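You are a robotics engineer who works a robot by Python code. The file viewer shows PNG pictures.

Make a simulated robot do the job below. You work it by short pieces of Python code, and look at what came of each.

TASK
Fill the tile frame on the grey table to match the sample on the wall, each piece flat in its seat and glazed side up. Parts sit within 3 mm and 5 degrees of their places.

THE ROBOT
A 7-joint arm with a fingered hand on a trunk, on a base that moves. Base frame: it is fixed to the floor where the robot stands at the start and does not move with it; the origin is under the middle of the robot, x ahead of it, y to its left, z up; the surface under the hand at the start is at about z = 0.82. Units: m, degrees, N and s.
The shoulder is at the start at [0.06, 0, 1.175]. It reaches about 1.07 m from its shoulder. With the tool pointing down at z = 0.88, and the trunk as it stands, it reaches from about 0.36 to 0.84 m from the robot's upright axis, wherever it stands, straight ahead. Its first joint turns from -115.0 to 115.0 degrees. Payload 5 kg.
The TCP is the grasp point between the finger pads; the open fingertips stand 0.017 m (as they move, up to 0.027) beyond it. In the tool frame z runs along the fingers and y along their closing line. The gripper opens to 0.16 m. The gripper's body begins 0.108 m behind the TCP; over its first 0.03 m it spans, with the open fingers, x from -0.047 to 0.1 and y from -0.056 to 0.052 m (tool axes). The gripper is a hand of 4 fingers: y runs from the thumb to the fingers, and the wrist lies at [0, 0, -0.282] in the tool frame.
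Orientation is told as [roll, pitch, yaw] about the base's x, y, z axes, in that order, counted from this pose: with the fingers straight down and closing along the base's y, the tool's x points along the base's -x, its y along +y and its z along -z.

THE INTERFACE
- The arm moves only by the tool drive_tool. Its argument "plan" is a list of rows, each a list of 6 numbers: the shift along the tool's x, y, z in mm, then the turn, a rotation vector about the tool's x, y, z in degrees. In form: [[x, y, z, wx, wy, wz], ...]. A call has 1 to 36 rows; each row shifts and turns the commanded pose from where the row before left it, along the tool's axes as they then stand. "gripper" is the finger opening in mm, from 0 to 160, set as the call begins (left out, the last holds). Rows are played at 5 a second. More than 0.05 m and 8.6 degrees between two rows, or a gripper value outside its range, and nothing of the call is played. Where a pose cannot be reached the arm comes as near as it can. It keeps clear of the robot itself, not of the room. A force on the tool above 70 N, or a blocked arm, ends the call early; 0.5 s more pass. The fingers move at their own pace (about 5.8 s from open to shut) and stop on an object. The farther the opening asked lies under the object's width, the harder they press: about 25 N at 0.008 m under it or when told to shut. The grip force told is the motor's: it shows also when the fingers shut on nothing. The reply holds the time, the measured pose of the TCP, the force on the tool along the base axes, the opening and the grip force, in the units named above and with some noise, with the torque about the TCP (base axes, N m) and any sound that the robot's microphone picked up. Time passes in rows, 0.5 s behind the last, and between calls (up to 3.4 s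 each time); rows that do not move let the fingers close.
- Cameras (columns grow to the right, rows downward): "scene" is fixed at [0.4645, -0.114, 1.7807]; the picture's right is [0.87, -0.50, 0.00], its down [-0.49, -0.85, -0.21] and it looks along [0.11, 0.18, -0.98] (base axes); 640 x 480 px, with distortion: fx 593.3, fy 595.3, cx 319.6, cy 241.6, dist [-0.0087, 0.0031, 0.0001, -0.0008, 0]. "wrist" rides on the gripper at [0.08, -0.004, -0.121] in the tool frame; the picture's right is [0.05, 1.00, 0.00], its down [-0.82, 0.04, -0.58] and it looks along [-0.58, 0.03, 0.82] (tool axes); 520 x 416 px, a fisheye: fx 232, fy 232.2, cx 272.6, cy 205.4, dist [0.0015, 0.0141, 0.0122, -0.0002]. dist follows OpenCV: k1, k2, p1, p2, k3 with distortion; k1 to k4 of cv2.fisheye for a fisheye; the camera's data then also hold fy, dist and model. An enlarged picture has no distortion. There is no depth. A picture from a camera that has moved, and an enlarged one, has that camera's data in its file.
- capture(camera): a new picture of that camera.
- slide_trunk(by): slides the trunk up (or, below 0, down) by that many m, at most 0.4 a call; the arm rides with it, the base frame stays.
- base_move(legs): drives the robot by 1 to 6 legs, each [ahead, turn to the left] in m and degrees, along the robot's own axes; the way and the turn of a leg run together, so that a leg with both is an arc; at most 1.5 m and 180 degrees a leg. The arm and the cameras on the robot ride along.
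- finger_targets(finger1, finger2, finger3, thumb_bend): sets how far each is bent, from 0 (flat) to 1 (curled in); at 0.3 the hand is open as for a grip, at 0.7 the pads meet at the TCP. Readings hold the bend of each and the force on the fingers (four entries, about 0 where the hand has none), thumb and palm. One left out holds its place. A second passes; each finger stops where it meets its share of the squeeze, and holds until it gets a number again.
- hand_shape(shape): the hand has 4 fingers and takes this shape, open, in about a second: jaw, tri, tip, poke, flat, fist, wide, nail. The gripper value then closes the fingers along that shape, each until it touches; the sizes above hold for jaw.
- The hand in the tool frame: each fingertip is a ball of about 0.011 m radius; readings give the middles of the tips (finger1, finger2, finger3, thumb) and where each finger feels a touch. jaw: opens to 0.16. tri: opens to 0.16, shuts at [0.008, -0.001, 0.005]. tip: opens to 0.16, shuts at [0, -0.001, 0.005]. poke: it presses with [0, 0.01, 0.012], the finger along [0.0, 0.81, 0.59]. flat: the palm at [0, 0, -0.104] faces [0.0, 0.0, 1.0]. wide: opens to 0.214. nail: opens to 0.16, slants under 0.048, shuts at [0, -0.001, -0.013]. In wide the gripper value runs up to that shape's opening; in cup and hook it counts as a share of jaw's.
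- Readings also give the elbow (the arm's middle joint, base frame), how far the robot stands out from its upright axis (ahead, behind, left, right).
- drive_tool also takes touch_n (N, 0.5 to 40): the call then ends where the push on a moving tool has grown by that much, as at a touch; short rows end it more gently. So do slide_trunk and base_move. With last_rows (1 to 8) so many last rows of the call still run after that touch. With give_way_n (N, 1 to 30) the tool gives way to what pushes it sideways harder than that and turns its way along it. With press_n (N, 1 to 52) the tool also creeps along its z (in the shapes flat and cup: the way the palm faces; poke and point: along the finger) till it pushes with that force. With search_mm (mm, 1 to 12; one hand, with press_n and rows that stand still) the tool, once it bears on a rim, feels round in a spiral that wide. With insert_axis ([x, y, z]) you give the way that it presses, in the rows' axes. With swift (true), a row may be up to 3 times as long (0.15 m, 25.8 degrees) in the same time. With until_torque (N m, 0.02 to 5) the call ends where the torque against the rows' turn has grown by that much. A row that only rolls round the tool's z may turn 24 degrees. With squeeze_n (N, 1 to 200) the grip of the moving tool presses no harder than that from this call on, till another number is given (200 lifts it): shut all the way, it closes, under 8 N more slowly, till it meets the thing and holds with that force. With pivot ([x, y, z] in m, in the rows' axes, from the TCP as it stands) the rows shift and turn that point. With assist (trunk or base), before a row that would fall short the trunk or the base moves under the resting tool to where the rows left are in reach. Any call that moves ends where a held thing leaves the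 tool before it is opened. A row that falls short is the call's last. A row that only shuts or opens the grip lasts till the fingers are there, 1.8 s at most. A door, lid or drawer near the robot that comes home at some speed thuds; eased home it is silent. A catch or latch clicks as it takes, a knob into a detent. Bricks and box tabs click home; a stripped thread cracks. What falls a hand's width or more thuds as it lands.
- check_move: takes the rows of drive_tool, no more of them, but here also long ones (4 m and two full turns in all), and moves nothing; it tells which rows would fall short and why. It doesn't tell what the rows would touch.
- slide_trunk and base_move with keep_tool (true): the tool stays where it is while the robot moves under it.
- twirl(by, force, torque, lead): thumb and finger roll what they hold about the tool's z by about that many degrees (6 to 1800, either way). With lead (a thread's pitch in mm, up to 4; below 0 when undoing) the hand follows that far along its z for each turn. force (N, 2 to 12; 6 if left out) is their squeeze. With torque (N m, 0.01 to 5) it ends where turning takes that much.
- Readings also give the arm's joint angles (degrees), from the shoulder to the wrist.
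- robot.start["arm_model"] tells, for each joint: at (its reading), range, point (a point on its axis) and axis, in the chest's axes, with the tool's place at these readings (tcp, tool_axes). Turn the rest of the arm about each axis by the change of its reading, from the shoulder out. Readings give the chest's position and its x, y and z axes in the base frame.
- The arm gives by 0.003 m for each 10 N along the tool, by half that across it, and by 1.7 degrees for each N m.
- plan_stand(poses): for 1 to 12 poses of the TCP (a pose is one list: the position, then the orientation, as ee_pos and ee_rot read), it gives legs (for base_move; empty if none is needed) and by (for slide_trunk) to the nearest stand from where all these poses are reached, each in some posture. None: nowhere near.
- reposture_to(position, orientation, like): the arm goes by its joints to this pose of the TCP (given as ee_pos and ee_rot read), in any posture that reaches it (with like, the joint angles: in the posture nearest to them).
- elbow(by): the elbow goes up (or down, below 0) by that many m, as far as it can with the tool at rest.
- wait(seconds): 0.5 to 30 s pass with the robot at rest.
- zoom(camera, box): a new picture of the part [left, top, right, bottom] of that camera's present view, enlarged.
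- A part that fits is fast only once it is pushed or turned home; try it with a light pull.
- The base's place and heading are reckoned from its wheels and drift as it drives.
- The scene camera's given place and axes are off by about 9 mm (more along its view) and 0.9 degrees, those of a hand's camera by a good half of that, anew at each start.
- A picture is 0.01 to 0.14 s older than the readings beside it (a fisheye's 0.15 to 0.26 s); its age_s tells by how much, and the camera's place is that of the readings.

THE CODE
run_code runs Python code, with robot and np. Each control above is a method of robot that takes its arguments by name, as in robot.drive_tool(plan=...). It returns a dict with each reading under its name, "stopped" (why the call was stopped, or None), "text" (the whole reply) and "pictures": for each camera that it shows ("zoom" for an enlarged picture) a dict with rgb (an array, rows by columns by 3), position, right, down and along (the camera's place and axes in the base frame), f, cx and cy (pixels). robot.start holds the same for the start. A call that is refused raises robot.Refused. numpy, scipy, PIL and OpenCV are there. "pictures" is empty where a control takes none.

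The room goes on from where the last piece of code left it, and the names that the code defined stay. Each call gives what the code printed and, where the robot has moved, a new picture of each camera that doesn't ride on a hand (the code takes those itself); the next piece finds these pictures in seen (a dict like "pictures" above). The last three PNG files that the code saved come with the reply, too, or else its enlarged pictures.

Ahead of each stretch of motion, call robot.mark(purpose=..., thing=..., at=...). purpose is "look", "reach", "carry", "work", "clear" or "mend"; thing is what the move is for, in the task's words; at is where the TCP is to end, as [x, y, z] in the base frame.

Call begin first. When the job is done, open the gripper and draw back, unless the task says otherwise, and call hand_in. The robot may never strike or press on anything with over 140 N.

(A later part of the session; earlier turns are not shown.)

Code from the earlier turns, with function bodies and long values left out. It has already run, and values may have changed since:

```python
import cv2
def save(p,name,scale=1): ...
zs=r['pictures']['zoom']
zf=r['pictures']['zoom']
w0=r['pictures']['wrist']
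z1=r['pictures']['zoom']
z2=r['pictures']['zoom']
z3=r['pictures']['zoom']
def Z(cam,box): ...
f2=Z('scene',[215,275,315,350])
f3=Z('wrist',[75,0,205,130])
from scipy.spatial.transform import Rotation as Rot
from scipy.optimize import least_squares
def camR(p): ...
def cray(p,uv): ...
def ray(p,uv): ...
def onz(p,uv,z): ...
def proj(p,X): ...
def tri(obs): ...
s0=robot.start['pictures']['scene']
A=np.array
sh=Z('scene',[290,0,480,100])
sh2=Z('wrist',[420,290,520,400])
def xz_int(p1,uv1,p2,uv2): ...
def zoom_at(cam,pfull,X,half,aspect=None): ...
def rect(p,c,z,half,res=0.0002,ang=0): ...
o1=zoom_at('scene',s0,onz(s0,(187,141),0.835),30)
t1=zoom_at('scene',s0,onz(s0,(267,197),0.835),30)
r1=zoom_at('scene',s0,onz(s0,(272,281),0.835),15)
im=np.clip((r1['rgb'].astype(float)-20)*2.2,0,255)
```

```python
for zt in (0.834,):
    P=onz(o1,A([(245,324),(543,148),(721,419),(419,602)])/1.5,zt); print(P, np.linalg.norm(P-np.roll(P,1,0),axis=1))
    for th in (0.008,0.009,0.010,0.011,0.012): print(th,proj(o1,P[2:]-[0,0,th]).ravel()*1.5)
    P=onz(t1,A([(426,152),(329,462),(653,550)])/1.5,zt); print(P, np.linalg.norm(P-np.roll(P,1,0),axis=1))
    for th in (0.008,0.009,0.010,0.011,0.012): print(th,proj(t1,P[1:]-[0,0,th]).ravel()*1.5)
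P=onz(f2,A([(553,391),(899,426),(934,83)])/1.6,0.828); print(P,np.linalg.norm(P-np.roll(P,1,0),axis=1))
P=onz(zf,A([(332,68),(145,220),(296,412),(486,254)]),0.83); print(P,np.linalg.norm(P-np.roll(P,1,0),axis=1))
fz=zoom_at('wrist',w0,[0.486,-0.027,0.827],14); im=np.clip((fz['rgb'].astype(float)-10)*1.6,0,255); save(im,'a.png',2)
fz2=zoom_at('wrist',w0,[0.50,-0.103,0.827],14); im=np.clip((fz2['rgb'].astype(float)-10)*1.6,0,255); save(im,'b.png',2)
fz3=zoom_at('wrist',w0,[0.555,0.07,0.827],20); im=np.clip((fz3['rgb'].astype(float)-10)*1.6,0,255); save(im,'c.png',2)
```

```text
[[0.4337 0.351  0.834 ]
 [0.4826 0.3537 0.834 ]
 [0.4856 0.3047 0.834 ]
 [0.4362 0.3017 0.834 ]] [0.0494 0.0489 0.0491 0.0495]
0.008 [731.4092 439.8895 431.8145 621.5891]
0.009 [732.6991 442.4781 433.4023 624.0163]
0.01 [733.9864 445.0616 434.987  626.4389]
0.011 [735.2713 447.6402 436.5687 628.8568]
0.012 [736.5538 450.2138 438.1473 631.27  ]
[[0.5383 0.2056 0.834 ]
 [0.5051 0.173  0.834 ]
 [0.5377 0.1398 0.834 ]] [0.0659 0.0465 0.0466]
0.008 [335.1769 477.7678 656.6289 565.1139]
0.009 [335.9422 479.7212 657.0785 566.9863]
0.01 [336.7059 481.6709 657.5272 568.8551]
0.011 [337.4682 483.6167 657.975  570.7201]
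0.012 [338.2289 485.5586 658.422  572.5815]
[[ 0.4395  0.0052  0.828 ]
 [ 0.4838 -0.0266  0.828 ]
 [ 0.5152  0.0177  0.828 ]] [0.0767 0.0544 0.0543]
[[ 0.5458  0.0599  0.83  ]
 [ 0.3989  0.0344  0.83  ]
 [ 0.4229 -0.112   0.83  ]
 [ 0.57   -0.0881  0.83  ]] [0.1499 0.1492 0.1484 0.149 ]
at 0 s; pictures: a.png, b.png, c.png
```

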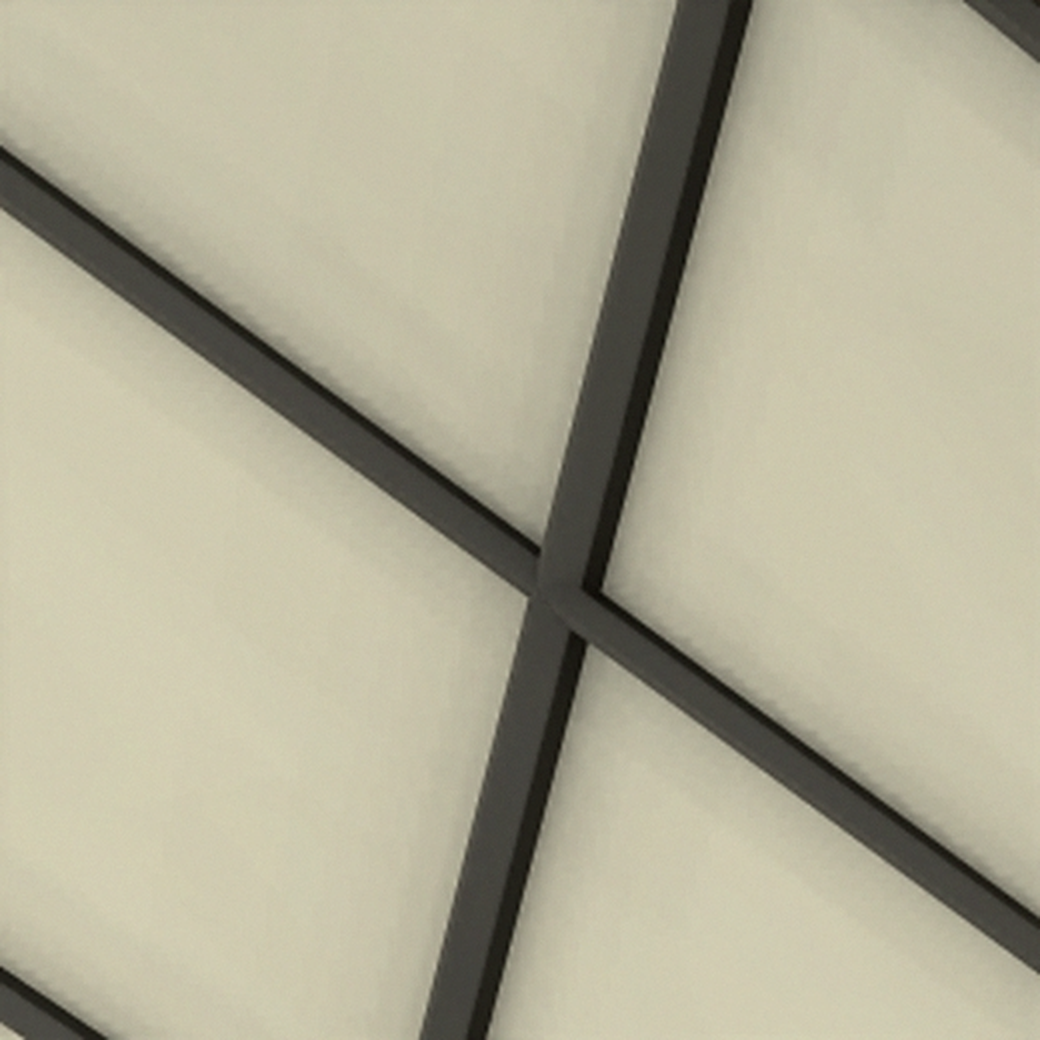

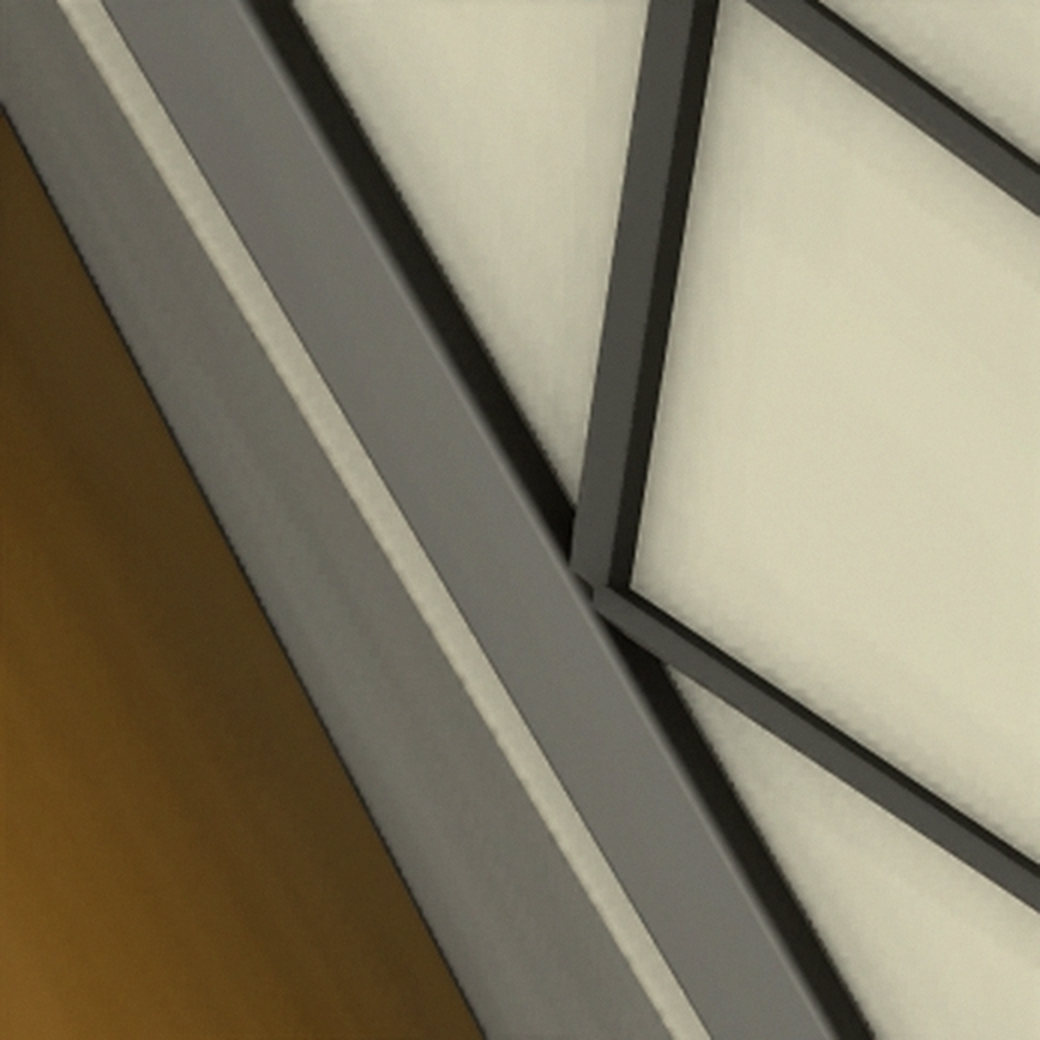

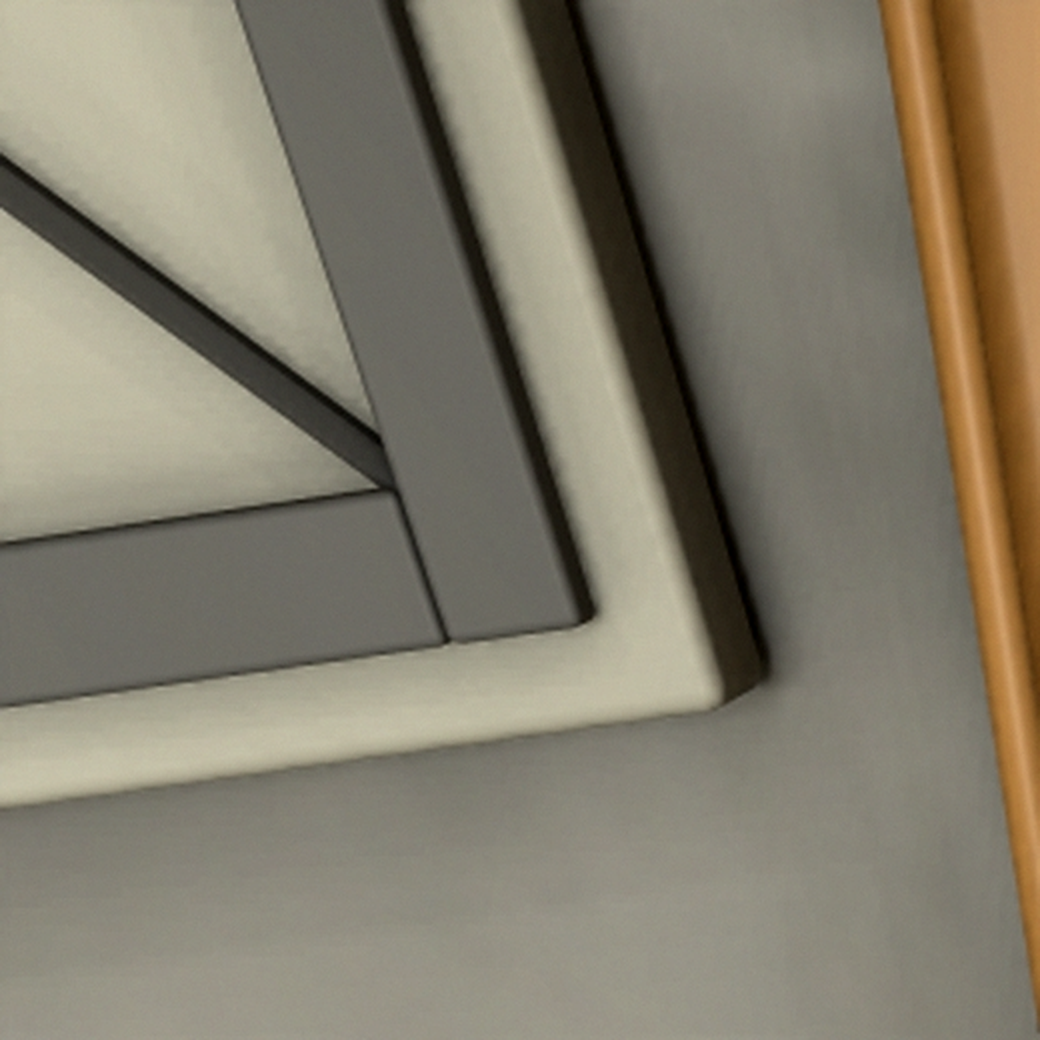

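```python
R0=np.diag([-1.,1,-1])
def Ree(rot): return Rot.from_euler('xyz',rot,degrees=True).as_matrix()@R0
def rpy(R): return Rot.from_matrix(R@R0).as_euler('xyz',degrees=True)
r=robot.capture(camera='wrist'); print(r.keys()); print(r['text'])
st=robot.start
Re=Ree(st['ee_rot']); pe=A(st['ee_pos'])
print('cam in tool',Re.T@(w0['position']-pe)); print((Re.T@camR(w0)).T)
tips=A(st['fingertips'])@Re.T+pe
def sphere_outline(p,c,r,n=60):
    d=c-p['position']; L=np.linalg.norm(d); d=d/L
    a=np.cross(d,[0.3,0.5,0.8]); a/=np.linalg.norm(a); b=np.cross(d,a)
    t=np.linspace(0,2*np.pi,n,endpoint=False); rr=r*np.sqrt(1-(r/L)**2)
    return c-d*r*r/L+rr*(np.outer(np.cos(t),a)+np.outer(np.sin(t),b))
def draw_pts(im,uv,s=1,col=(255,0,0),rad=1):
    for u,v in uv:
        if abs(u)<1e4 and abs(v)<1e4: cv2.circle(im,(int(round(((u+.5)*s-.5)*16)),int(round(((v+.5)*s-.5)*16))),int(rad*16),col,-1,cv2.LINE_AA,4)
def big(p,s,g=1.0): return np.ascontiguousarray(np.clip(cv2.resize(np.asarray(p['rgb']),None,fx=s,fy=s,interpolation=cv2.INTER_CUBIC).astype(float)*g,0,255).astype(np.uint8))
tipz={}
for i,n in ((3,'a.png'),(0,'b.png')):
    p=zoom_at('wrist',w0,tips[i],40); im=big(p,2,1.4); tipz[i]=p
    for j in range(4): draw_pts(im,proj(p,sphere_outline(p,tips[j],0.011)),2)
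    save(im,n)
p=zoom_at('scene',s0,tips[3],25); im=big(p,1.5); draw_pts(im,proj(p,sphere_outline(p,tips[3],0.011)),1.5); save(im,'c.png'); tipz['s']=p
```

```text
dict_keys(['stopped', 'text', 'taken', 'pictures'])
taken
cam in tool [ 0.0791 -0.0032 -0.12  ]
[[ 0.0523  0.9986  0.001 ]
 [-0.8139  0.0432 -0.5793]
 [-0.5786  0.0295  0.8151]]
at 0 s; pictures: a.png, b.png, c.png
```

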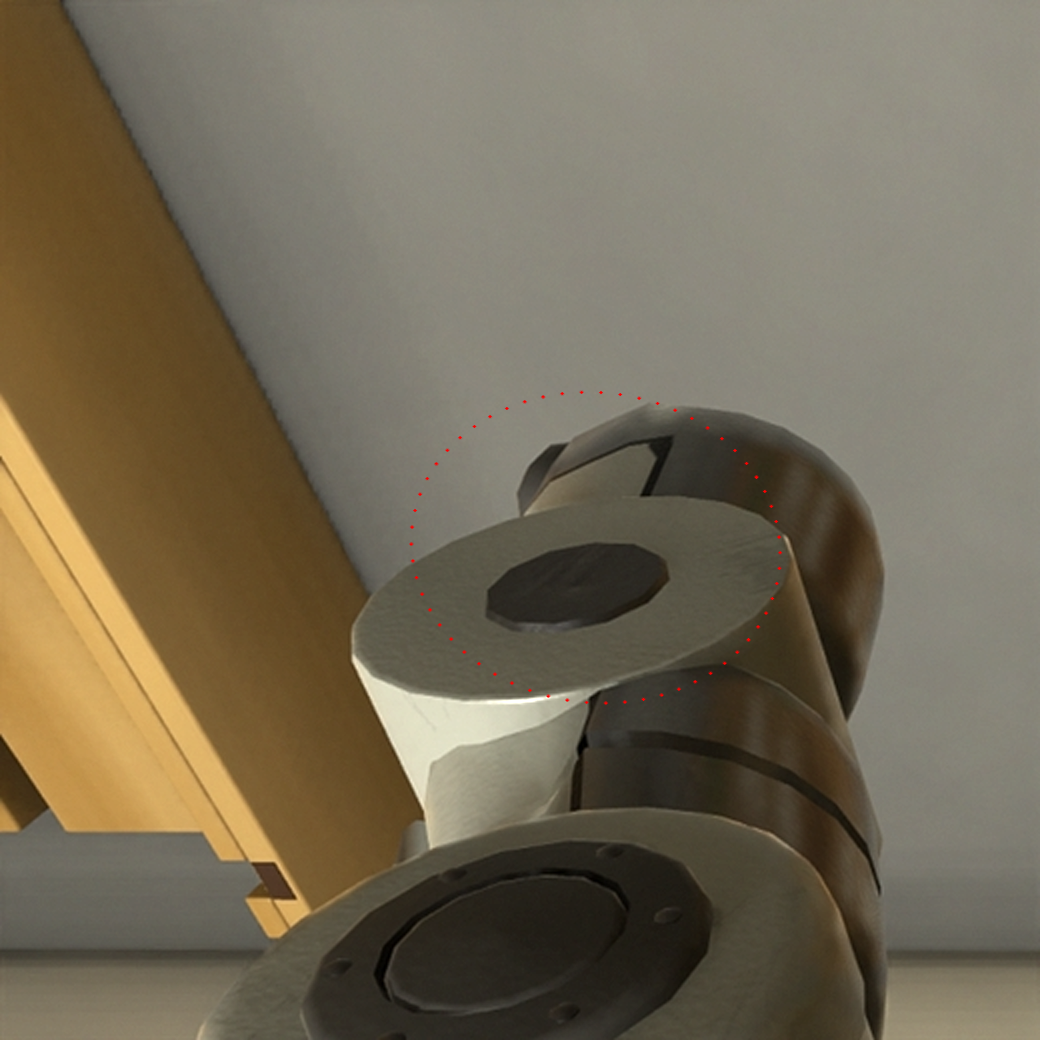

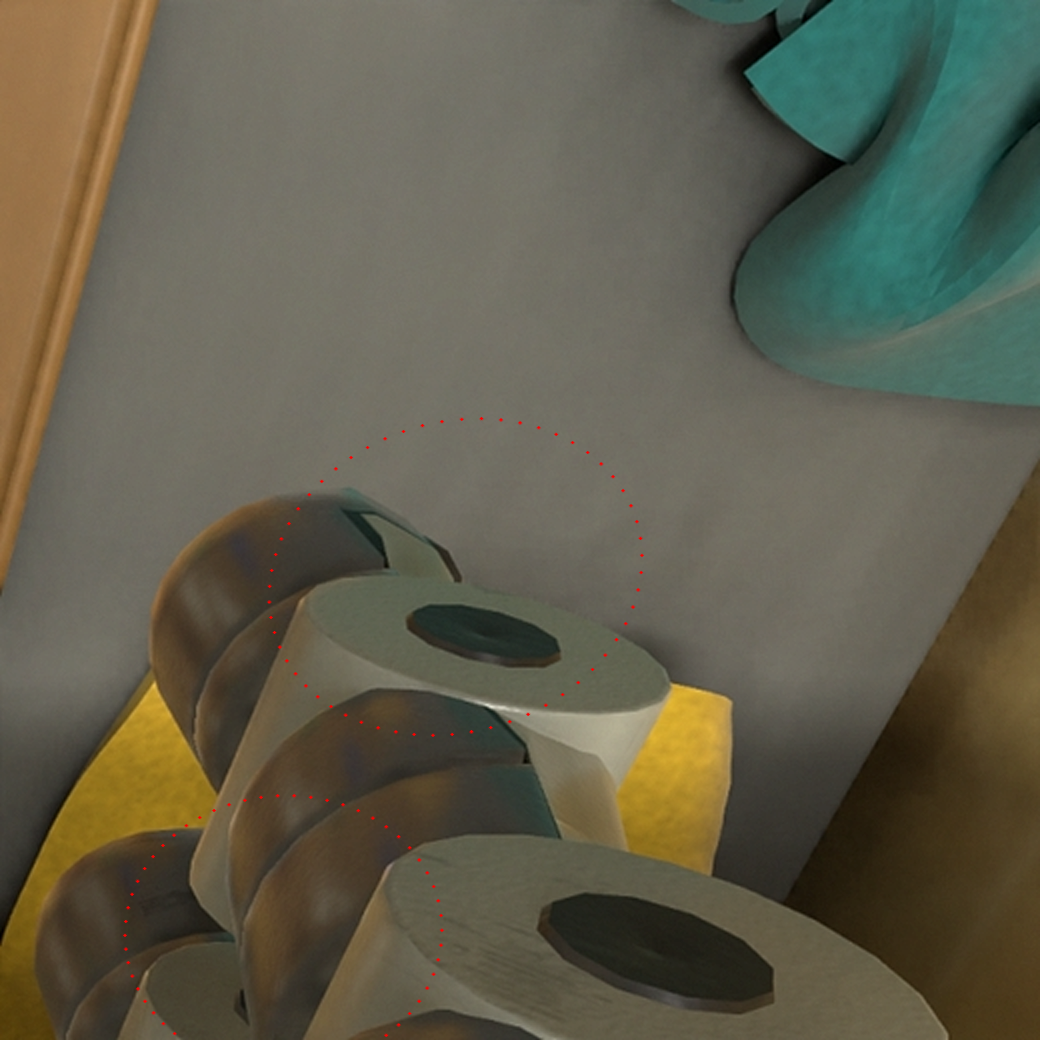

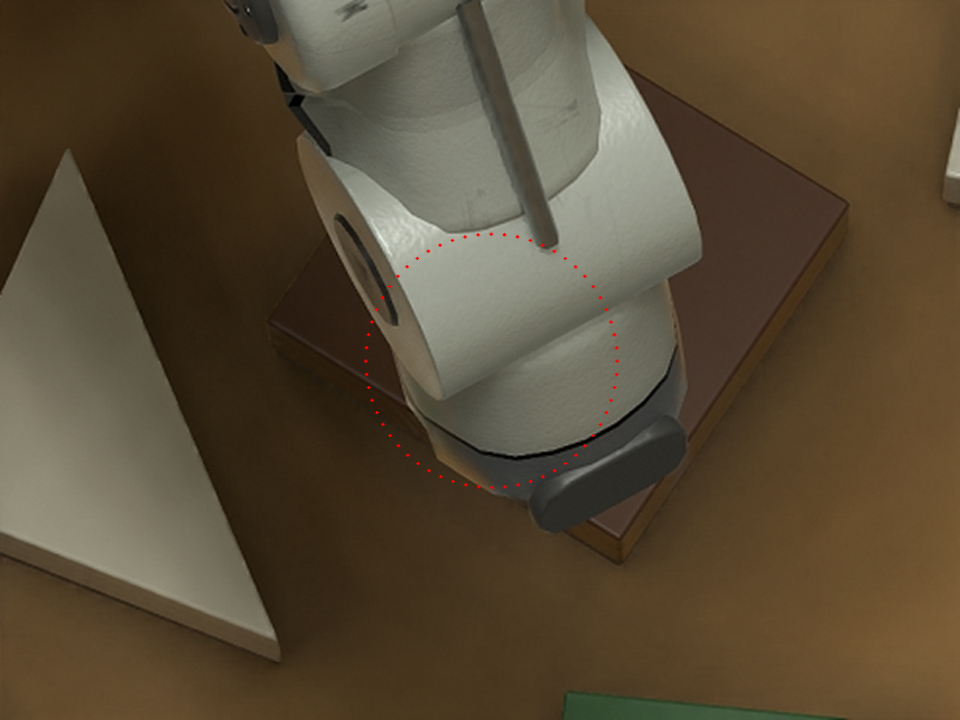

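```python
G=dict(pitch=0.05435,w=0.00145,h1=0.0015,h2=0.003,rin=0.0755,rout=0.0875,hr=0.003,sq=0.0492,th=0.033,t=0.0095)
def Rz(d): return Rot.from_euler('z',d,degrees=True).as_matrix()
def poly(kind,g=None):
    g=g or G
    if kind=='T':
        h=g['th']; return A([[h/2,0,0],[-h/2,h,0],[-h/2,-h,0]])
    a=g['sq']/2; return A([[a,a,0],[-a,a,0],[-a,-a,0],[a,-a,0]])
def tile_edges(kind,camloc,g=None,bottom=True):
    g=g or G; P=poly(kind,g); E={}
    for i in range(len(P)):
        a,b=P[i],P[(i+1)%len(P)]; E[('t',i)]=(a,b,0)
        n=A([b[1]-a[1],a[0]-b[0],0]); n/=np.linalg.norm(n); v=camloc-(a+b)/2
        if bottom and n@v/np.linalg.norm(v)>0.12: E[('b',i)]=(a-[0,0,g['t']],b-[0,0,g['t']],0)
    return E
def frame_edges(camloc,g=None):
    g=g or G; E={}; q=g['pitch']/np.sqrt(2); segs=[]
    for sx in (1,-1):
        for sy in (1,-1):
            c=A([sx*q,sy*q,0])
            for e in ([0,0,0],[2*sx*q,2*sy*q,0],[2*sx*q,0,0],[0,2*sy*q,0]): segs.append((c,A(e,float)))
    for i,(a,b) in enumerate(segs):
        d=(b-a)/np.linalg.norm(b-a); a2=a+d*0.003; b2=b-d*0.006
        for s in (1,-1):
            n=s*A([d[1],-d[0],0]); v=camloc-(a+b)/2; k=(n@v)/v[2]
            c=[(g['w'],0),(g['w'],g['h1']),(0,g['h2'])]
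            o,h=max(c,key=lambda oh:oh[0]-k*oh[1]); off=n*o+[0,0,h]
            E[('r',i,s)]=(a2+off,b2+off,1) if s==1 else (b2+off,a2+off,1)   # bright on the right of a->b (seen from above)
    for i in range(4):
        R=Rz(90*i); v=R.T@camloc
        for j,(y0,y1) in enumerate(((-0.069,-0.006),(0.006,0.069))):
            h=0 if v[0]<g['rin'] else g['hr']-0.0003
            E[('i',i,j)]=(R@[g['rin'],y1,h],R@[g['rin'],y0,h],1)
            h=0 if v[0]>g['rout'] else g['hr']-0.0003
            E[('o',i,j)]=(R@[g['rout'],y0*1.2,h],R@[g['rout'],y1*1.2,h],1)
    return E
def prep(p):
    if 'L' not in p:
        p['L']=np.sqrt(cv2.GaussianBlur(np.asarray(p['rgb']).astype(np.float32),(0,0),0.8)+8)
    return p['L']
def samp(L,uv):
    uv=uv.astype(np.float32); sh=uv.shape[:-1]; u=uv.reshape(-1,sh[-1],2)
    out=np.concatenate([cv2.remap(L,u[i:i+30000,:,0],u[i:i+30000,:,1],cv2.INTER_LINEAR,borderMode=cv2.BORDER_REPLICATE) for i in range(0,len(u),30000)])
    return out.reshape(sh+(3,))
def meas_edge(p,a,b,pol,search,n=30,mask=None,minfrac=0.3,trim=0.06,thr=0.12):
    L=prep(p); H,W=L.shape[:2]
    t=np.linspace(trim,1-trim,n); X=a+np.outer(t,b-a)
    if (((X-p['position'])@camR(p))[:,2]<0.01).any(): return None
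    uv=proj(p,X); d=uv[-1]-uv[0]; d/=np.linalg.norm(d); nn=A([-d[1],d[0]])
    sp=max(2.5,search*p['f']/(((a+b)/2-p['position'])@camR(p))[2])
    ok=(uv[:,0]>3)&(uv[:,0]<W-4)&(uv[:,1]>3)&(uv[:,1]<H-4)
    if mask is not None: ok&=mask(X)
    if ok.sum()<n*minfrac: return None
    uv=uv[ok]; s=np.arange(-sp,sp+.01,0.25)
    pts=uv[:,None,:]+s[None,:,None]*nn
    g=samp(L,pts+nn*0.8)-samp(L,pts-nn*0.8)
    m=np.linalg.norm(g,axis=2) if pol==0 else np.maximum(g.sum(2)/1.73*pol,0)
    x=(uv-uv[0])@d; xx=x/x[-1]
    st_=max(1,len(s)//40); i0=np.arange(0,len(s),st_)
    idx=np.rint(i0[:,None,None]*(1-xx)+i0[None,:,None]*xx).astype(int)
    sc=np.sqrt(m[np.arange(len(x)),idx]).sum(2); bi=np.unravel_index(sc.argmax(),sc.shape); c=idx[bi]
    off=[];stg=[]
    for k in range(len(x)):
        lo=max(0,c[k]-6); hi=min(len(s),c[k]+7); j=lo+m[k,lo:hi].argmax()
        l2=max(0,j-4);h2=min(len(s),j+5); ww=m[k,l2:h2]**2+1e-12
        off.append((s[l2:h2]*ww).sum()/ww.sum()); stg.append(m[k,j] if lo<j<hi-1 else 0)
    off=A(off); stg=A(stg); good=stg>max(thr,0.35*np.median(stg))
    for tol in (1.0,0.6,0.5):
        if good.sum()<max(n*minfrac,0.45*len(x)): return None
        co=np.polyfit(x[good],off[good],1); good=good&(abs(np.polyval(co,x)-off)<tol)
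    if good.sum()<max(n*minfrac,0.45*len(x)): return None
    xe=A([x[good].min(),x[good].max()]); e=uv[0]+np.outer(xe,d)+np.outer(np.polyval(co,xe),nn)
    return dict(uv=e,rays=cray(p,e),n=good.sum()/n,st=np.median(stg[good]))
def edges_of(kind,camloc,g=None,bottom=True): return frame_edges(camloc,g) if kind=='F' else tile_edges(kind,camloc,g,bottom)
def coarse(p,kind,pos,R,rng=0.008,step=0.0005,angs=(0,),mask=None):
    sig=max(1.0,step*p['f']/np.linalg.norm(pos-p['position'])*0.7)
    L=cv2.GaussianBlur(prep(p),(0,0),sig); E=edges_of(kind,R.T@(p['position']-pos)); H,W=L.shape[:2]
    g=np.arange(-rng,rng+1e-9,step); D=np.stack(np.meshgrid(g,g,[0.],indexing='ij'),-1).reshape(-1,3); best=(-1,)
    for an in angs:
        R2=Rz(an)@R; sc=np.zeros(len(D))
        for k,(a,b,pol) in E.items():
            X=(a+np.outer(np.linspace(.08,.92,12 if kind!='F' else 4),b-a))@R2.T+pos
            if mask is not None:
                X=X[mask(X)]
            if len(X)<2: continue
            uv=proj(p,(D[:,None,:]+X).reshape(-1,3)).reshape(len(D),-1,2)
            d=uv[:,-1]-uv[:,0]; d/=np.linalg.norm(d,axis=1,keepdims=True); nn=np.c_[-d[:,1],d[:,0]][:,None,:]*sig
            gr=samp(L,uv+nn)-samp(L,uv-nn)
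            m=np.linalg.norm(gr,axis=2) if pol==0 else np.maximum(gr.sum(2),0)
            m=m*((uv[...,0]>0)&(uv[...,0]<W)&(uv[...,1]>0)&(uv[...,1]<H))
            sc+=np.sqrt(m).sum(1)
        if sc.max()>best[0]: best=(sc.max(),pos+D[sc.argmax()],R2)
    return best[1],best[2]
def meas_obj(p,kind,pos,R,search=0.001,mask=None,bottom=False,**kw):
    out={}
    for k,(a,b,pol) in edges_of(kind,R.T@(p['position']-pos),bottom=bottom).items():
        m=meas_edge(p,R@a+pos,R@b+pos,pol,search,mask=mask,**kw)
        if m: out[k]=m
    return out
def resid(M,kind,pos,R,cp,cR,g=None):
    E=edges_of(kind,R.T@(cp-pos),g); out=[]
    for k,m in M.items():
        if k not in E: out+=[0,0]; continue
        a=R@E[k][0]+pos-cp; b=R@E[k][1]+pos-cp; n=np.cross(a,b); n/=np.linalg.norm(n)
        out+=list((m['rays']@cR.T)@n*np.linalg.norm(a+b)/2*1000)
    return A(out)
def fit_flat(p,kind,pos,R,M,freez=False):
    cR=camR(p)
    f=lambda x: np.r_[resid(M,kind,pos+A([x[0],x[1],x[3] if freez else 0])/1000,Rz(x[2])@R,p['position'],cR),x*0.002]
    s=least_squares(f,np.zeros(4),loss='soft_l1',f_scale=0.15); x=s.x
    return pos+A([x[0],x[1],x[3] if freez else 0])/1000,Rz(x[2])@R,s.fun[:-4]
def yaw(R): return np.degrees(np.arctan2(R[1,0],R[0,0]))
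def overlay(p,objs,s=1.5,Ms=(),gain=1.2,im=None):
    if im is None: im=big(p,s,gain)
    for kind,pos,R in objs:
        for k,(a,b,_) in edges_of(kind,R.T@(p['position']-pos)).items():
            draw_pts(im,proj(p,(a+np.outer(np.linspace(0,1,12),b-a))@R.T+pos),s,(255,0,0) if k[0]!='b' else (255,0,255),1)
    for M in Ms:
        for m in M.values(): draw_pts(im,m['uv'],s,(0,255,255),2.5)
    return im
ZT=0.834
def tri_from(p,apex,e1,e2):
    P=onz(p,A([apex,e1,e2]),ZT); m=(P[1]+P[2])/2; d=P[0]-m
    return ['T',(P[0]+m)/2,Rz(np.degrees(np.arctan2(d[1],d[0])))]
def sq_from(p,c):
    P=onz(p,A(c),ZT); d=P[1]-P[0]+P[2]-P[3]
    return ['S',P.mean(0),Rz((np.degrees(np.arctan2(d[1],d[0]))+45)%90-45)]
h=lambda *a:[A(x)/2 for x in a]
T={'g1':tri_from(z3,*h((274,215),(201,337),(369,328))),'blue':tri_from(z3,*h((495,378),(406,279),(584,256))),
 'w1':tri_from(z3,*h((319,432),(243,519),(396,528))),'w2':tri_from(z3,*h((402,560),(320,624),(459,650))),
 'g2':tri_from(z3,*h((274,679),(191,613),(225,750))),'g3':tri_from(z3,*h((646,567),(544,561),(624,673))),
 'w3':tri_from(z3,*h((343,815),(287,871),(403,871))),'w4':tri_from(z3,*h((312,938),(257,889),(259,980))),
 'g4':tri_from(z3,*h((558,991),(497,961),(605,933))),
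 'o1':sq_from(z3,h((678,216),(817,213),(779,386),(652,388))),'b1':sq_from(z3,h((303,711),(394,669),(432,757),(346,794))),
 'b2':sq_from(z3,h((536,695),(639,694),(622,792),(527,791))),'o2':sq_from(z3,h((567,818),(646,849),(602,920),(526,892))),
 'black':sq_from(z3,h((331,910),(415,908),(417,977),(337,979)))}
T['F']=['F',A([0.486,-0.027,0.827]),Rz(9.6)]
OBS=[]; ims=[]
for cam,full in (('wrist',w0),('scene',s0)):
    ims=[]
    for nme,(kind,pos,R) in T.items():
        if cam=='scene' and nme in ('b1','b2','o2','g4'): continue
        dist=np.linalg.norm(pos-full['position'])
        p=zoom_at(cam,full,pos,(0.125 if kind=='F' else 0.052)*full['f']/dist)
        ps,Rs=coarse(p,kind,pos,R,rng=0.008 if cam=='scene' or kind=='F' else 0.002,angs=(-1,0,1))
        for it in range(2):
            M=meas_obj(p,kind,ps,Rs,0.001 if it==0 else 0.0007); ps,Rs,res=fit_flat(p,kind,ps,Rs,M)
        print(cam,nme,ps,round(yaw(Rs),2),len(M),'rms %.2f mean %.2f'%(np.sqrt((res**2).mean()),res.mean()))
        OBS.append(dict(cam=cam,view=cam+'0',name=nme,kind=kind,M=M,cp=A(p['position']),cR=camR(p),p=p))
        ims.append(cv2.resize(overlay(p,[(kind,ps,Rs)],1,[M]),(320,280),interpolation=cv2.INTER_AREA))
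    while len(ims)%4: ims.append(ims[0]*0)
    save(np.vstack([np.hstack(ims[i:i+4]) for i in range(0,len(ims),4)]),cam+'.png')
```

```text
wrist g1 [0.4609 0.1586 0.834 ] -174.8 3 rms 0.12 mean -0.11
wrist blue [0.4719 0.2378 0.834 ] 8.37 3 rms 0.10 mean -0.09
wrist w1 [0.524  0.1711 0.834 ] 179.99 2 rms 0.01 mean 0.00
wrist w2 [0.5671 0.2053 0.834 ] 173.03 3 rms 0.07 mean -0.06
wrist g2 [0.6077 0.1331 0.834 ] 99.17 2 rms 0.08 mean -0.00
wrist g3 [0.561  0.3007 0.834 ] 134.92 2 rms 0.01 mean 0.00
wrist w3 [0.6894 0.1828 0.834 ] -176.52 3 rms 0.28 mean -0.23
wrist w4 [0.7527 0.1496 0.834 ] 88.13 3 rms 0.29 mean -0.26
wrist g4 [0.7655 0.3097 0.834 ] 19.65 3 rms 0.23 mean -0.19
wrist o1 [0.4616 0.3221 0.834 ] 3.59 4 rms 0.37 mean -0.37
wrist b1 [0.6292 0.1954 0.834 ] 27.46 4 rms 0.30 mean -0.25
wrist b2 [0.6292 0.2994 0.834 ] 3.33 4 rms 0.28 mean -0.27
wrist o2 [0.6991 0.3142 0.834 ] -18.44 4 rms 0.27 mean -0.27
wrist black [0.7546 0.2021 0.834 ] 5.17 4 rms 0.29 mean -0.28
wrist F [ 0.4876 -0.0271  0.827 ] 9.87 43 rms 0.95 mean 0.06
scene g1 [0.4579 0.1593 0.834 ] -175.24 3 rms 0.21 mean -0.19
scene blue [0.4684 0.2402 0.834 ] 7.81 3 rms 0.12 mean 0.04
scene w1 [0.5214 0.173  0.834 ] 179.59 3 rms 0.03 mean 0.03
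scene w2 [0.5665 0.2071 0.834 ] 172.68 3 rms 0.10 mean 0.09
scene g2 [0.6072 0.1339 0.834 ] 99.11 3 rms 0.22 mean -0.20
scene g3 [0.5602 0.306  0.834 ] 134.56 3 rms 0.02 mean -0.00
scene w3 [0.6916 0.184  0.834 ] -176.88 3 rms 0.07 mean 0.06
scene w4 [0.7568 0.1497 0.834 ] 87.83 3 rms 0.08 mean 0.07
scene o1 [0.4593 0.3278 0.834 ] 3.3 4 rms 0.18 mean 0.18
scene black [0.7591 0.2036 0.834 ] 4.7 4 rms 0.20 mean 0.19
scene F [ 0.4837 -0.026   0.827 ] 9.49 48 rms 0.23 mean 0.08
at 0 s; pictures: wrist.png, scene.png
```

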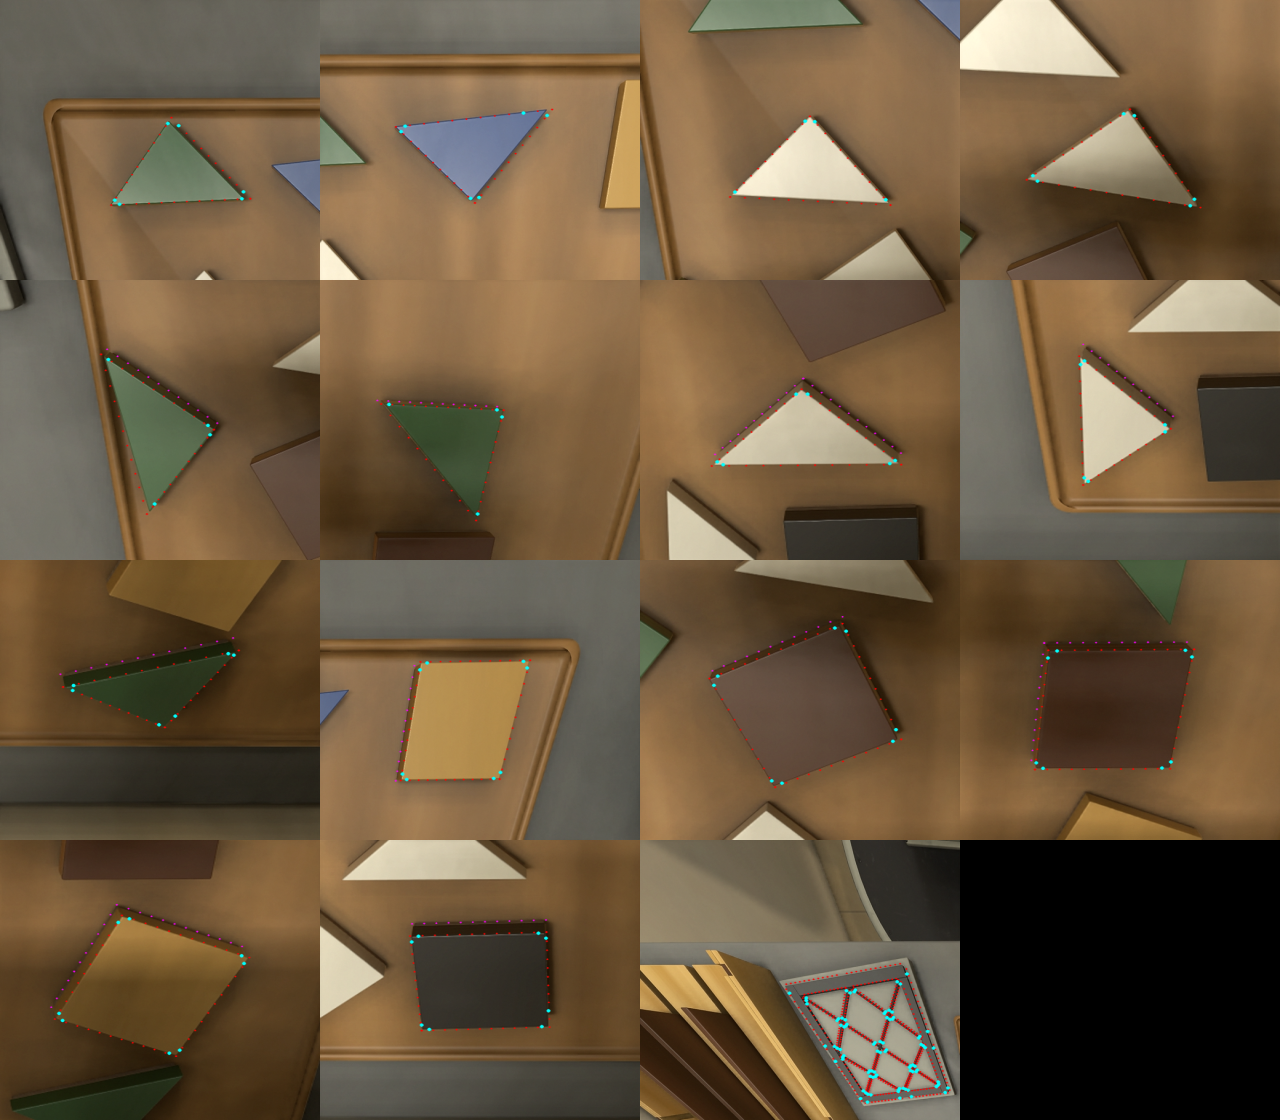

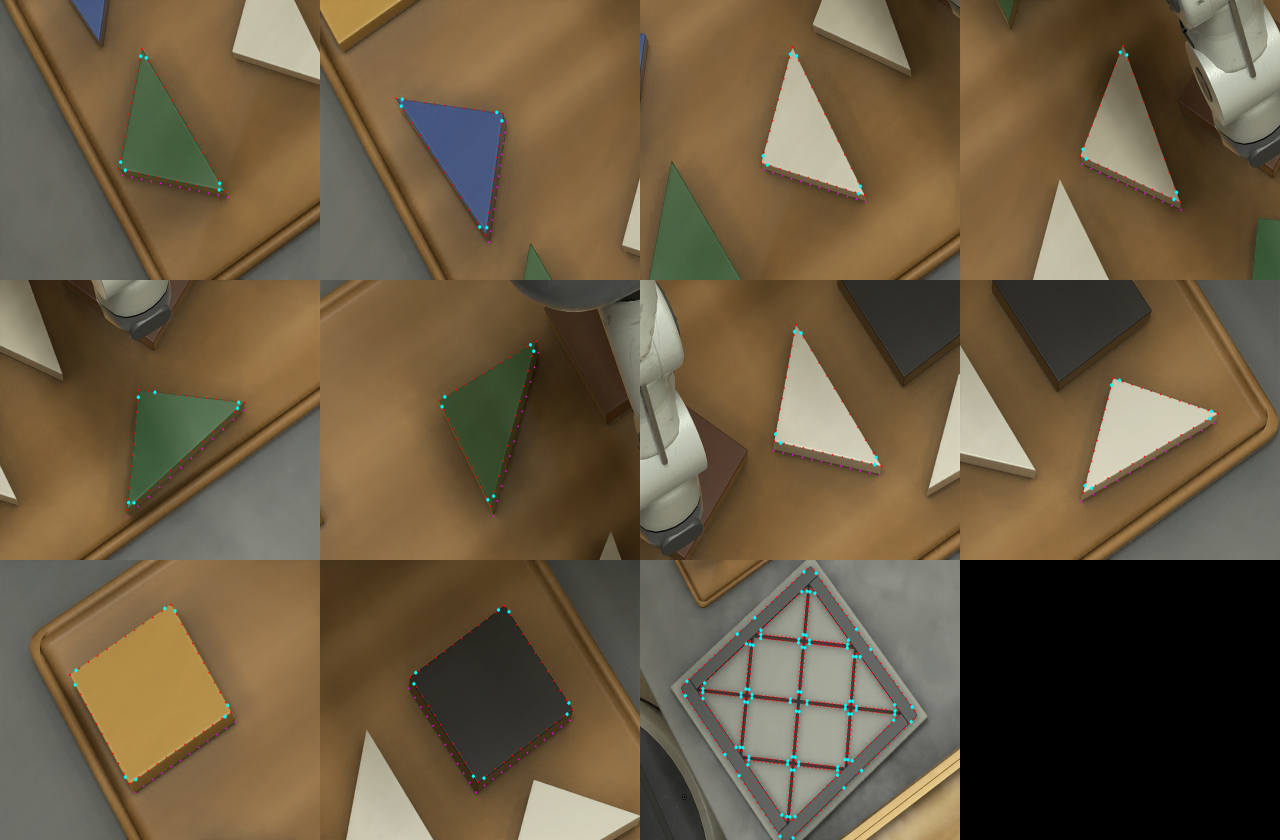

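```python
from scipy.sparse import lil_matrix
CAL={'wrist':np.zeros(6),'scene':np.zeros(6)}; VIEW={}
def corr(cam,cp,cR,c=None,v=None):
    c=CAL[cam] if c is None else c
    if v is not None: c=c+v
    return cp+cR@c[:3]/1000, cR@Rot.from_rotvec(np.radians(c[3:])).as_matrix()
def cal(p,cam,view=None):
    q=dict(p); cp,cR=corr(cam,A(p['position']),camR(p),v=VIEW.get(view))
    q.update(position=cp,right=cR[:,0],down=cR[:,1],along=cR[:,2],raw=(A(p['position']),camR(p))); return q
BALL=[]
def add_ball(cam,view,p,pts,c,r,sig=0.5): BALL.append(dict(cam=cam,view=view,cp=A(p['position']),cR=camR(p),rays=cray(p,pts),c=A(c),r=r,sig=sig))
nomtips=A([[0.03,0.09,0.0073],[0,0.09,0.0073],[-0.03,0.09,0.0073],[0,-0.0921,0.004]])@Re.T+A([0.5788,0.2045,1.0779])
add_ball('wrist','wrist0',tipz[3],A([(700,408),(750,414),(800,438),(838,472),(870,525),(883,575)])/2,nomtips[3],0.013,0.8)
add_ball('wrist','wrist0',tipz[0],A([(310,495),(250,505),(200,535),(165,580),(151,630)])/2,nomtips[0],0.011,0.8)
add_ball('wrist','wrist0',tipz[0],A([(160,832),(100,848),(55,890),(37,940)])/2,nomtips[1],0.011,0.8)
add_ball('scene','scene0',tipz['s'],A([(437,458),(490,492),(688,385),(685,410)])/1.5,nomtips[3],0.013,1.0)
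ZPRI=[]
def BA(gkeys=('pitch','w','rin','rout','sq','th','hr','h1','h2'),vsig=(0.3,0.07),verbose=True):
    global ZT
    names=sorted({o['name'] for o in OBS}); views=sorted({o['view'] for o in OBS if o['cam']=='wrist'})
    idx={}; x0=[]
    def add(k,v): idx[k]=np.arange(len(x0),len(x0)+len(v)); x0.extend(v)
    add('wrist',CAL['wrist']); add('scene',CAL['scene']); add('g',[G[k]*1000 for k in gkeys]); add('z',[ZT*1000,T['F'][1][2]*1000])
    for n in names: add(('o',n),[T[n][1][0]*1000,T[n][1][1]*1000,yaw(T[n][2])])
    for v in views: add(('v',v),VIEW.get(v,np.zeros(6)))
    x0=A(x0); gp=A([G0[k]*1000 for k in gkeys])
    def blocks(x):
        g=dict(G); g.update({k:v/1000 for k,v in zip(gkeys,x[idx['g']])}); z=x[idx['z']]; cams={}
        def cam(o):
            if o['view'] not in cams: cams[o['view']]=corr(o['cam'],o['cp'],o['cR'],x[idx[o['cam']]],x[idx[('v',o['view'])]] if ('v',o['view']) in idx else None)
            return cams[o['view']]
        for o in OBS:
            q=x[idx[('o',o['name'])]]; cp,cR=cam(o)
            yield resid(o['M'],o['kind'],A([q[0],q[1],z[int(o['kind']=='F')]])/1000,Rz(q[2]),cp,cR,g)/0.15,[o['cam'],'g','z',('o',o['name']),('v',o['view'])]
        for b in BALL:
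            cp,cR=cam(b); yield (np.linalg.norm(np.cross(b['rays']@cR.T,b['c']-cp),axis=1)-b['r'])*1000/b['sig'],[b['cam'],('v',b['view'])]
        yield x[idx['wrist']]/A([4,4,7,.5,.5,.5]),['wrist']
        yield x[idx['scene']]/A([7,7,12,.8,.8,.8]),['scene']
        yield (x[idx['g']]-gp)/1.0,['g']
        for v in views: yield x[idx[('v',v)]]/np.repeat(vsig,3),[('v',v)]
        for i,val,sg in ZPRI: yield A([(z[i]-val*1000)/sg]),['z']
    bl=list(blocks(x0)); S=lil_matrix((sum(len(b[0]) for b in bl),len(x0)),dtype=int); i=0
    for r_,ks in bl:
        for k in ks:
            if k in idx and len(r_): S[i:i+len(r_),idx[k]]=1
        i+=len(r_)
    f=lambda x:np.concatenate([b[0] for b in blocks(x)])
    from scipy.optimize._numdiff import approx_derivative, group_columns
    grp=group_columns(S); x=x0.copy(); nobs=sum(len(b[0]) for b in bl[:len(OBS)])
    for it in range(6):
        r_=f(x)
        if it in (0,2): J=approx_derivative(f,x,method='2-point',abs_step=1e-4,f0=r_,sparsity=(S,grp)).toarray()
        w=np.ones(len(r_)); w[:nobs]=1/(1+(r_[:nobs]/1.5)**2); Hs=J.T@(J*w[:,None])+1e-6*np.eye(len(x))
        x=x-np.linalg.solve(Hs,J.T@(w*r_))
    sd=np.sqrt(np.diag(np.linalg.inv(Hs))); r_=f(x)
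    CAL['wrist']=x[idx['wrist']]; CAL['scene']=x[idx['scene']]; G.update({k:v/1000 for k,v in zip(gkeys,x[idx['g']])}); z=x[idx['z']]; ZT=z[0]/1000
    for n in names:
        q=x[idx[('o',n)]]; T[n][1]=A([q[0],q[1],z[int(T[n][0]=='F')]])/1000; T[n][2]=Rz(q[2])
    for v in views: VIEW[v]=x[idx[('v',v)]]
    if verbose:
        print('med |res| mm',np.median(abs(r_[:nobs]))*.15,'90%',np.percentile(abs(r_[:nobs]),90)*.15)
        for k in ('wrist','scene','z','g'): print(k,x[idx[k]].round(2),'+-',sd[idx[k]].round(2))
G0=dict(G)
BA()
def remeasure(search=0.0008):
    for o in OBS:
        q=cal(o['p'],o['cam'],o['view']); k,pos,R=T[o['name']]; o['M']=meas_obj(q,k,pos,R,search,mask=o.get('mask'))
remeasure(0.001); BA(); remeasure(0.0006); BA()
for n,(k,p,R) in T.items(): print(n,p,round(yaw(R),1))
```

```text
med |res| mm 0.03942446917589017 90% 0.1668890562566548
wrist [  2.13  -1.28 -13.5   -0.04  -0.17  -0.08] +- [0.51 0.42 0.75 0.08 0.14 0.16]
scene [ 0.66 -2.69  3.3  -0.3  -0.33 -0.29] +- [1.34 1.5  2.9  0.09 0.07 0.18]
z [838.68 837.56] +- [1.57 1.56]
g [53.34  1.43 73.95 86.13 49.22 32.78  4.04  1.82  3.  ] +- [0.23 0.02 0.32 0.37 0.21 0.15 0.16 0.13 1.  ]
med |res| mm 0.04800947438370305 90% 0.16396890926643692
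wrist [  2.29  -1.18 -13.47  -0.01  -0.21  -0.1 ] +- [0.5  0.43 0.76 0.08 0.14 0.17]
scene [ 0.82 -2.86  3.57 -0.32 -0.34 -0.29] +- [1.33 1.44 2.87 0.09 0.07 0.19]
z [838.8  837.84] +- [1.55 1.54]
g [53.32  1.43 73.92 86.06 49.18 32.67  4.16  1.86  3.  ] +- [0.23 0.02 0.32 0.37 0.21 0.14 0.15 0.13 1.  ]
med |res| mm 0.046203290657641664 90% 0.15739481047554987
wrist [  2.28  -1.19 -13.44  -0.01  -0.2   -0.11] +- [0.5  0.43 0.76 0.08 0.14 0.17]
scene [ 0.57 -2.59  3.51 -0.3  -0.32 -0.31] +- [1.33 1.44 2.87 0.09 0.07 0.19]
z [838.77 837.72] +- [1.55 1.54]
g [53.33  1.43 73.93 86.07 49.18 32.7   4.15  1.84  3.  ] +- [0.23 0.02 0.32 0.37 0.21 0.14 0.15 0.13 1.  ]
g1 [0.4519 0.1577 0.8388] -174.9
blue [0.4622 0.2373 0.8388] 8.2
w1 [0.5152 0.171  0.8388] 179.9
w2 [0.5597 0.2051 0.8388] 173.1
g2 [0.6006 0.1329 0.8388] 99.3
g3 [0.5528 0.3028 0.8388] 134.9
w3 [0.6835 0.1827 0.8388] -176.5
w4 [0.7481 0.1491 0.8388] 88.2
g4 [0.7608 0.3115 0.8388] 19.6
o1 [0.4526 0.3241 0.8388] 3.6
b1 [0.6224 0.1957 0.8388] 27.4
b2 [0.6223 0.301  0.8388] 3.3
o2 [0.6932 0.316  0.8388] -18.4
black [0.7499 0.2024 0.8388] 5.0
F [ 0.4789 -0.0269  0.8377] 9.9
at 0 s; pictures: none, as the robot has not moved
```

```python
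src=np.float32([(285,125),(464,362),(358,445),(208,243)]); dst=np.float32([(60,200),(460,200),(460,600),(60,600)])
sm=cv2.warpPerspective(np.asarray(zs['rgb']),cv2.getPerspectiveTransform(src,dst),(520,660)); save(np.clip(sm*1.3,0,255),'a.png')
zt=cal(Z('scene',[150,40,440,270]),'scene'); 
z3c=cal(z3,'wrist','wrist0')
save(np.hstack([rect(zt,(0.61,0.24),0.834,0.21,0.0005)[:,100:-100],rect(z3c,(0.61,0.24),0.834,0.21,0.0005)[:,100:-100]]),'b.png')
s0c=cal(s0,'scene'); w0c=cal(w0,'wrist','wrist0')
rz=[zoom_at('scene',s0c,[0.43,0.36,0.833],14),zoom_at('scene',s0c,[0.785,0.125,0.833],14),zoom_at('wrist',w0c,[0.43,0.36,0.833],14),zoom_at('wrist',w0c,[0.785,0.125,0.833],14)]
save(np.vstack([np.hstack([big(rz[0],1,1.5),big(rz[1],1,1.5)]),np.hstack([big(rz[2],1,1.5),np.zeros((520,240,3)),big(rz[3],1,1.5)])]),'c.png')
```

```text
at 0 s; pictures: a.png, b.png, c.png
```

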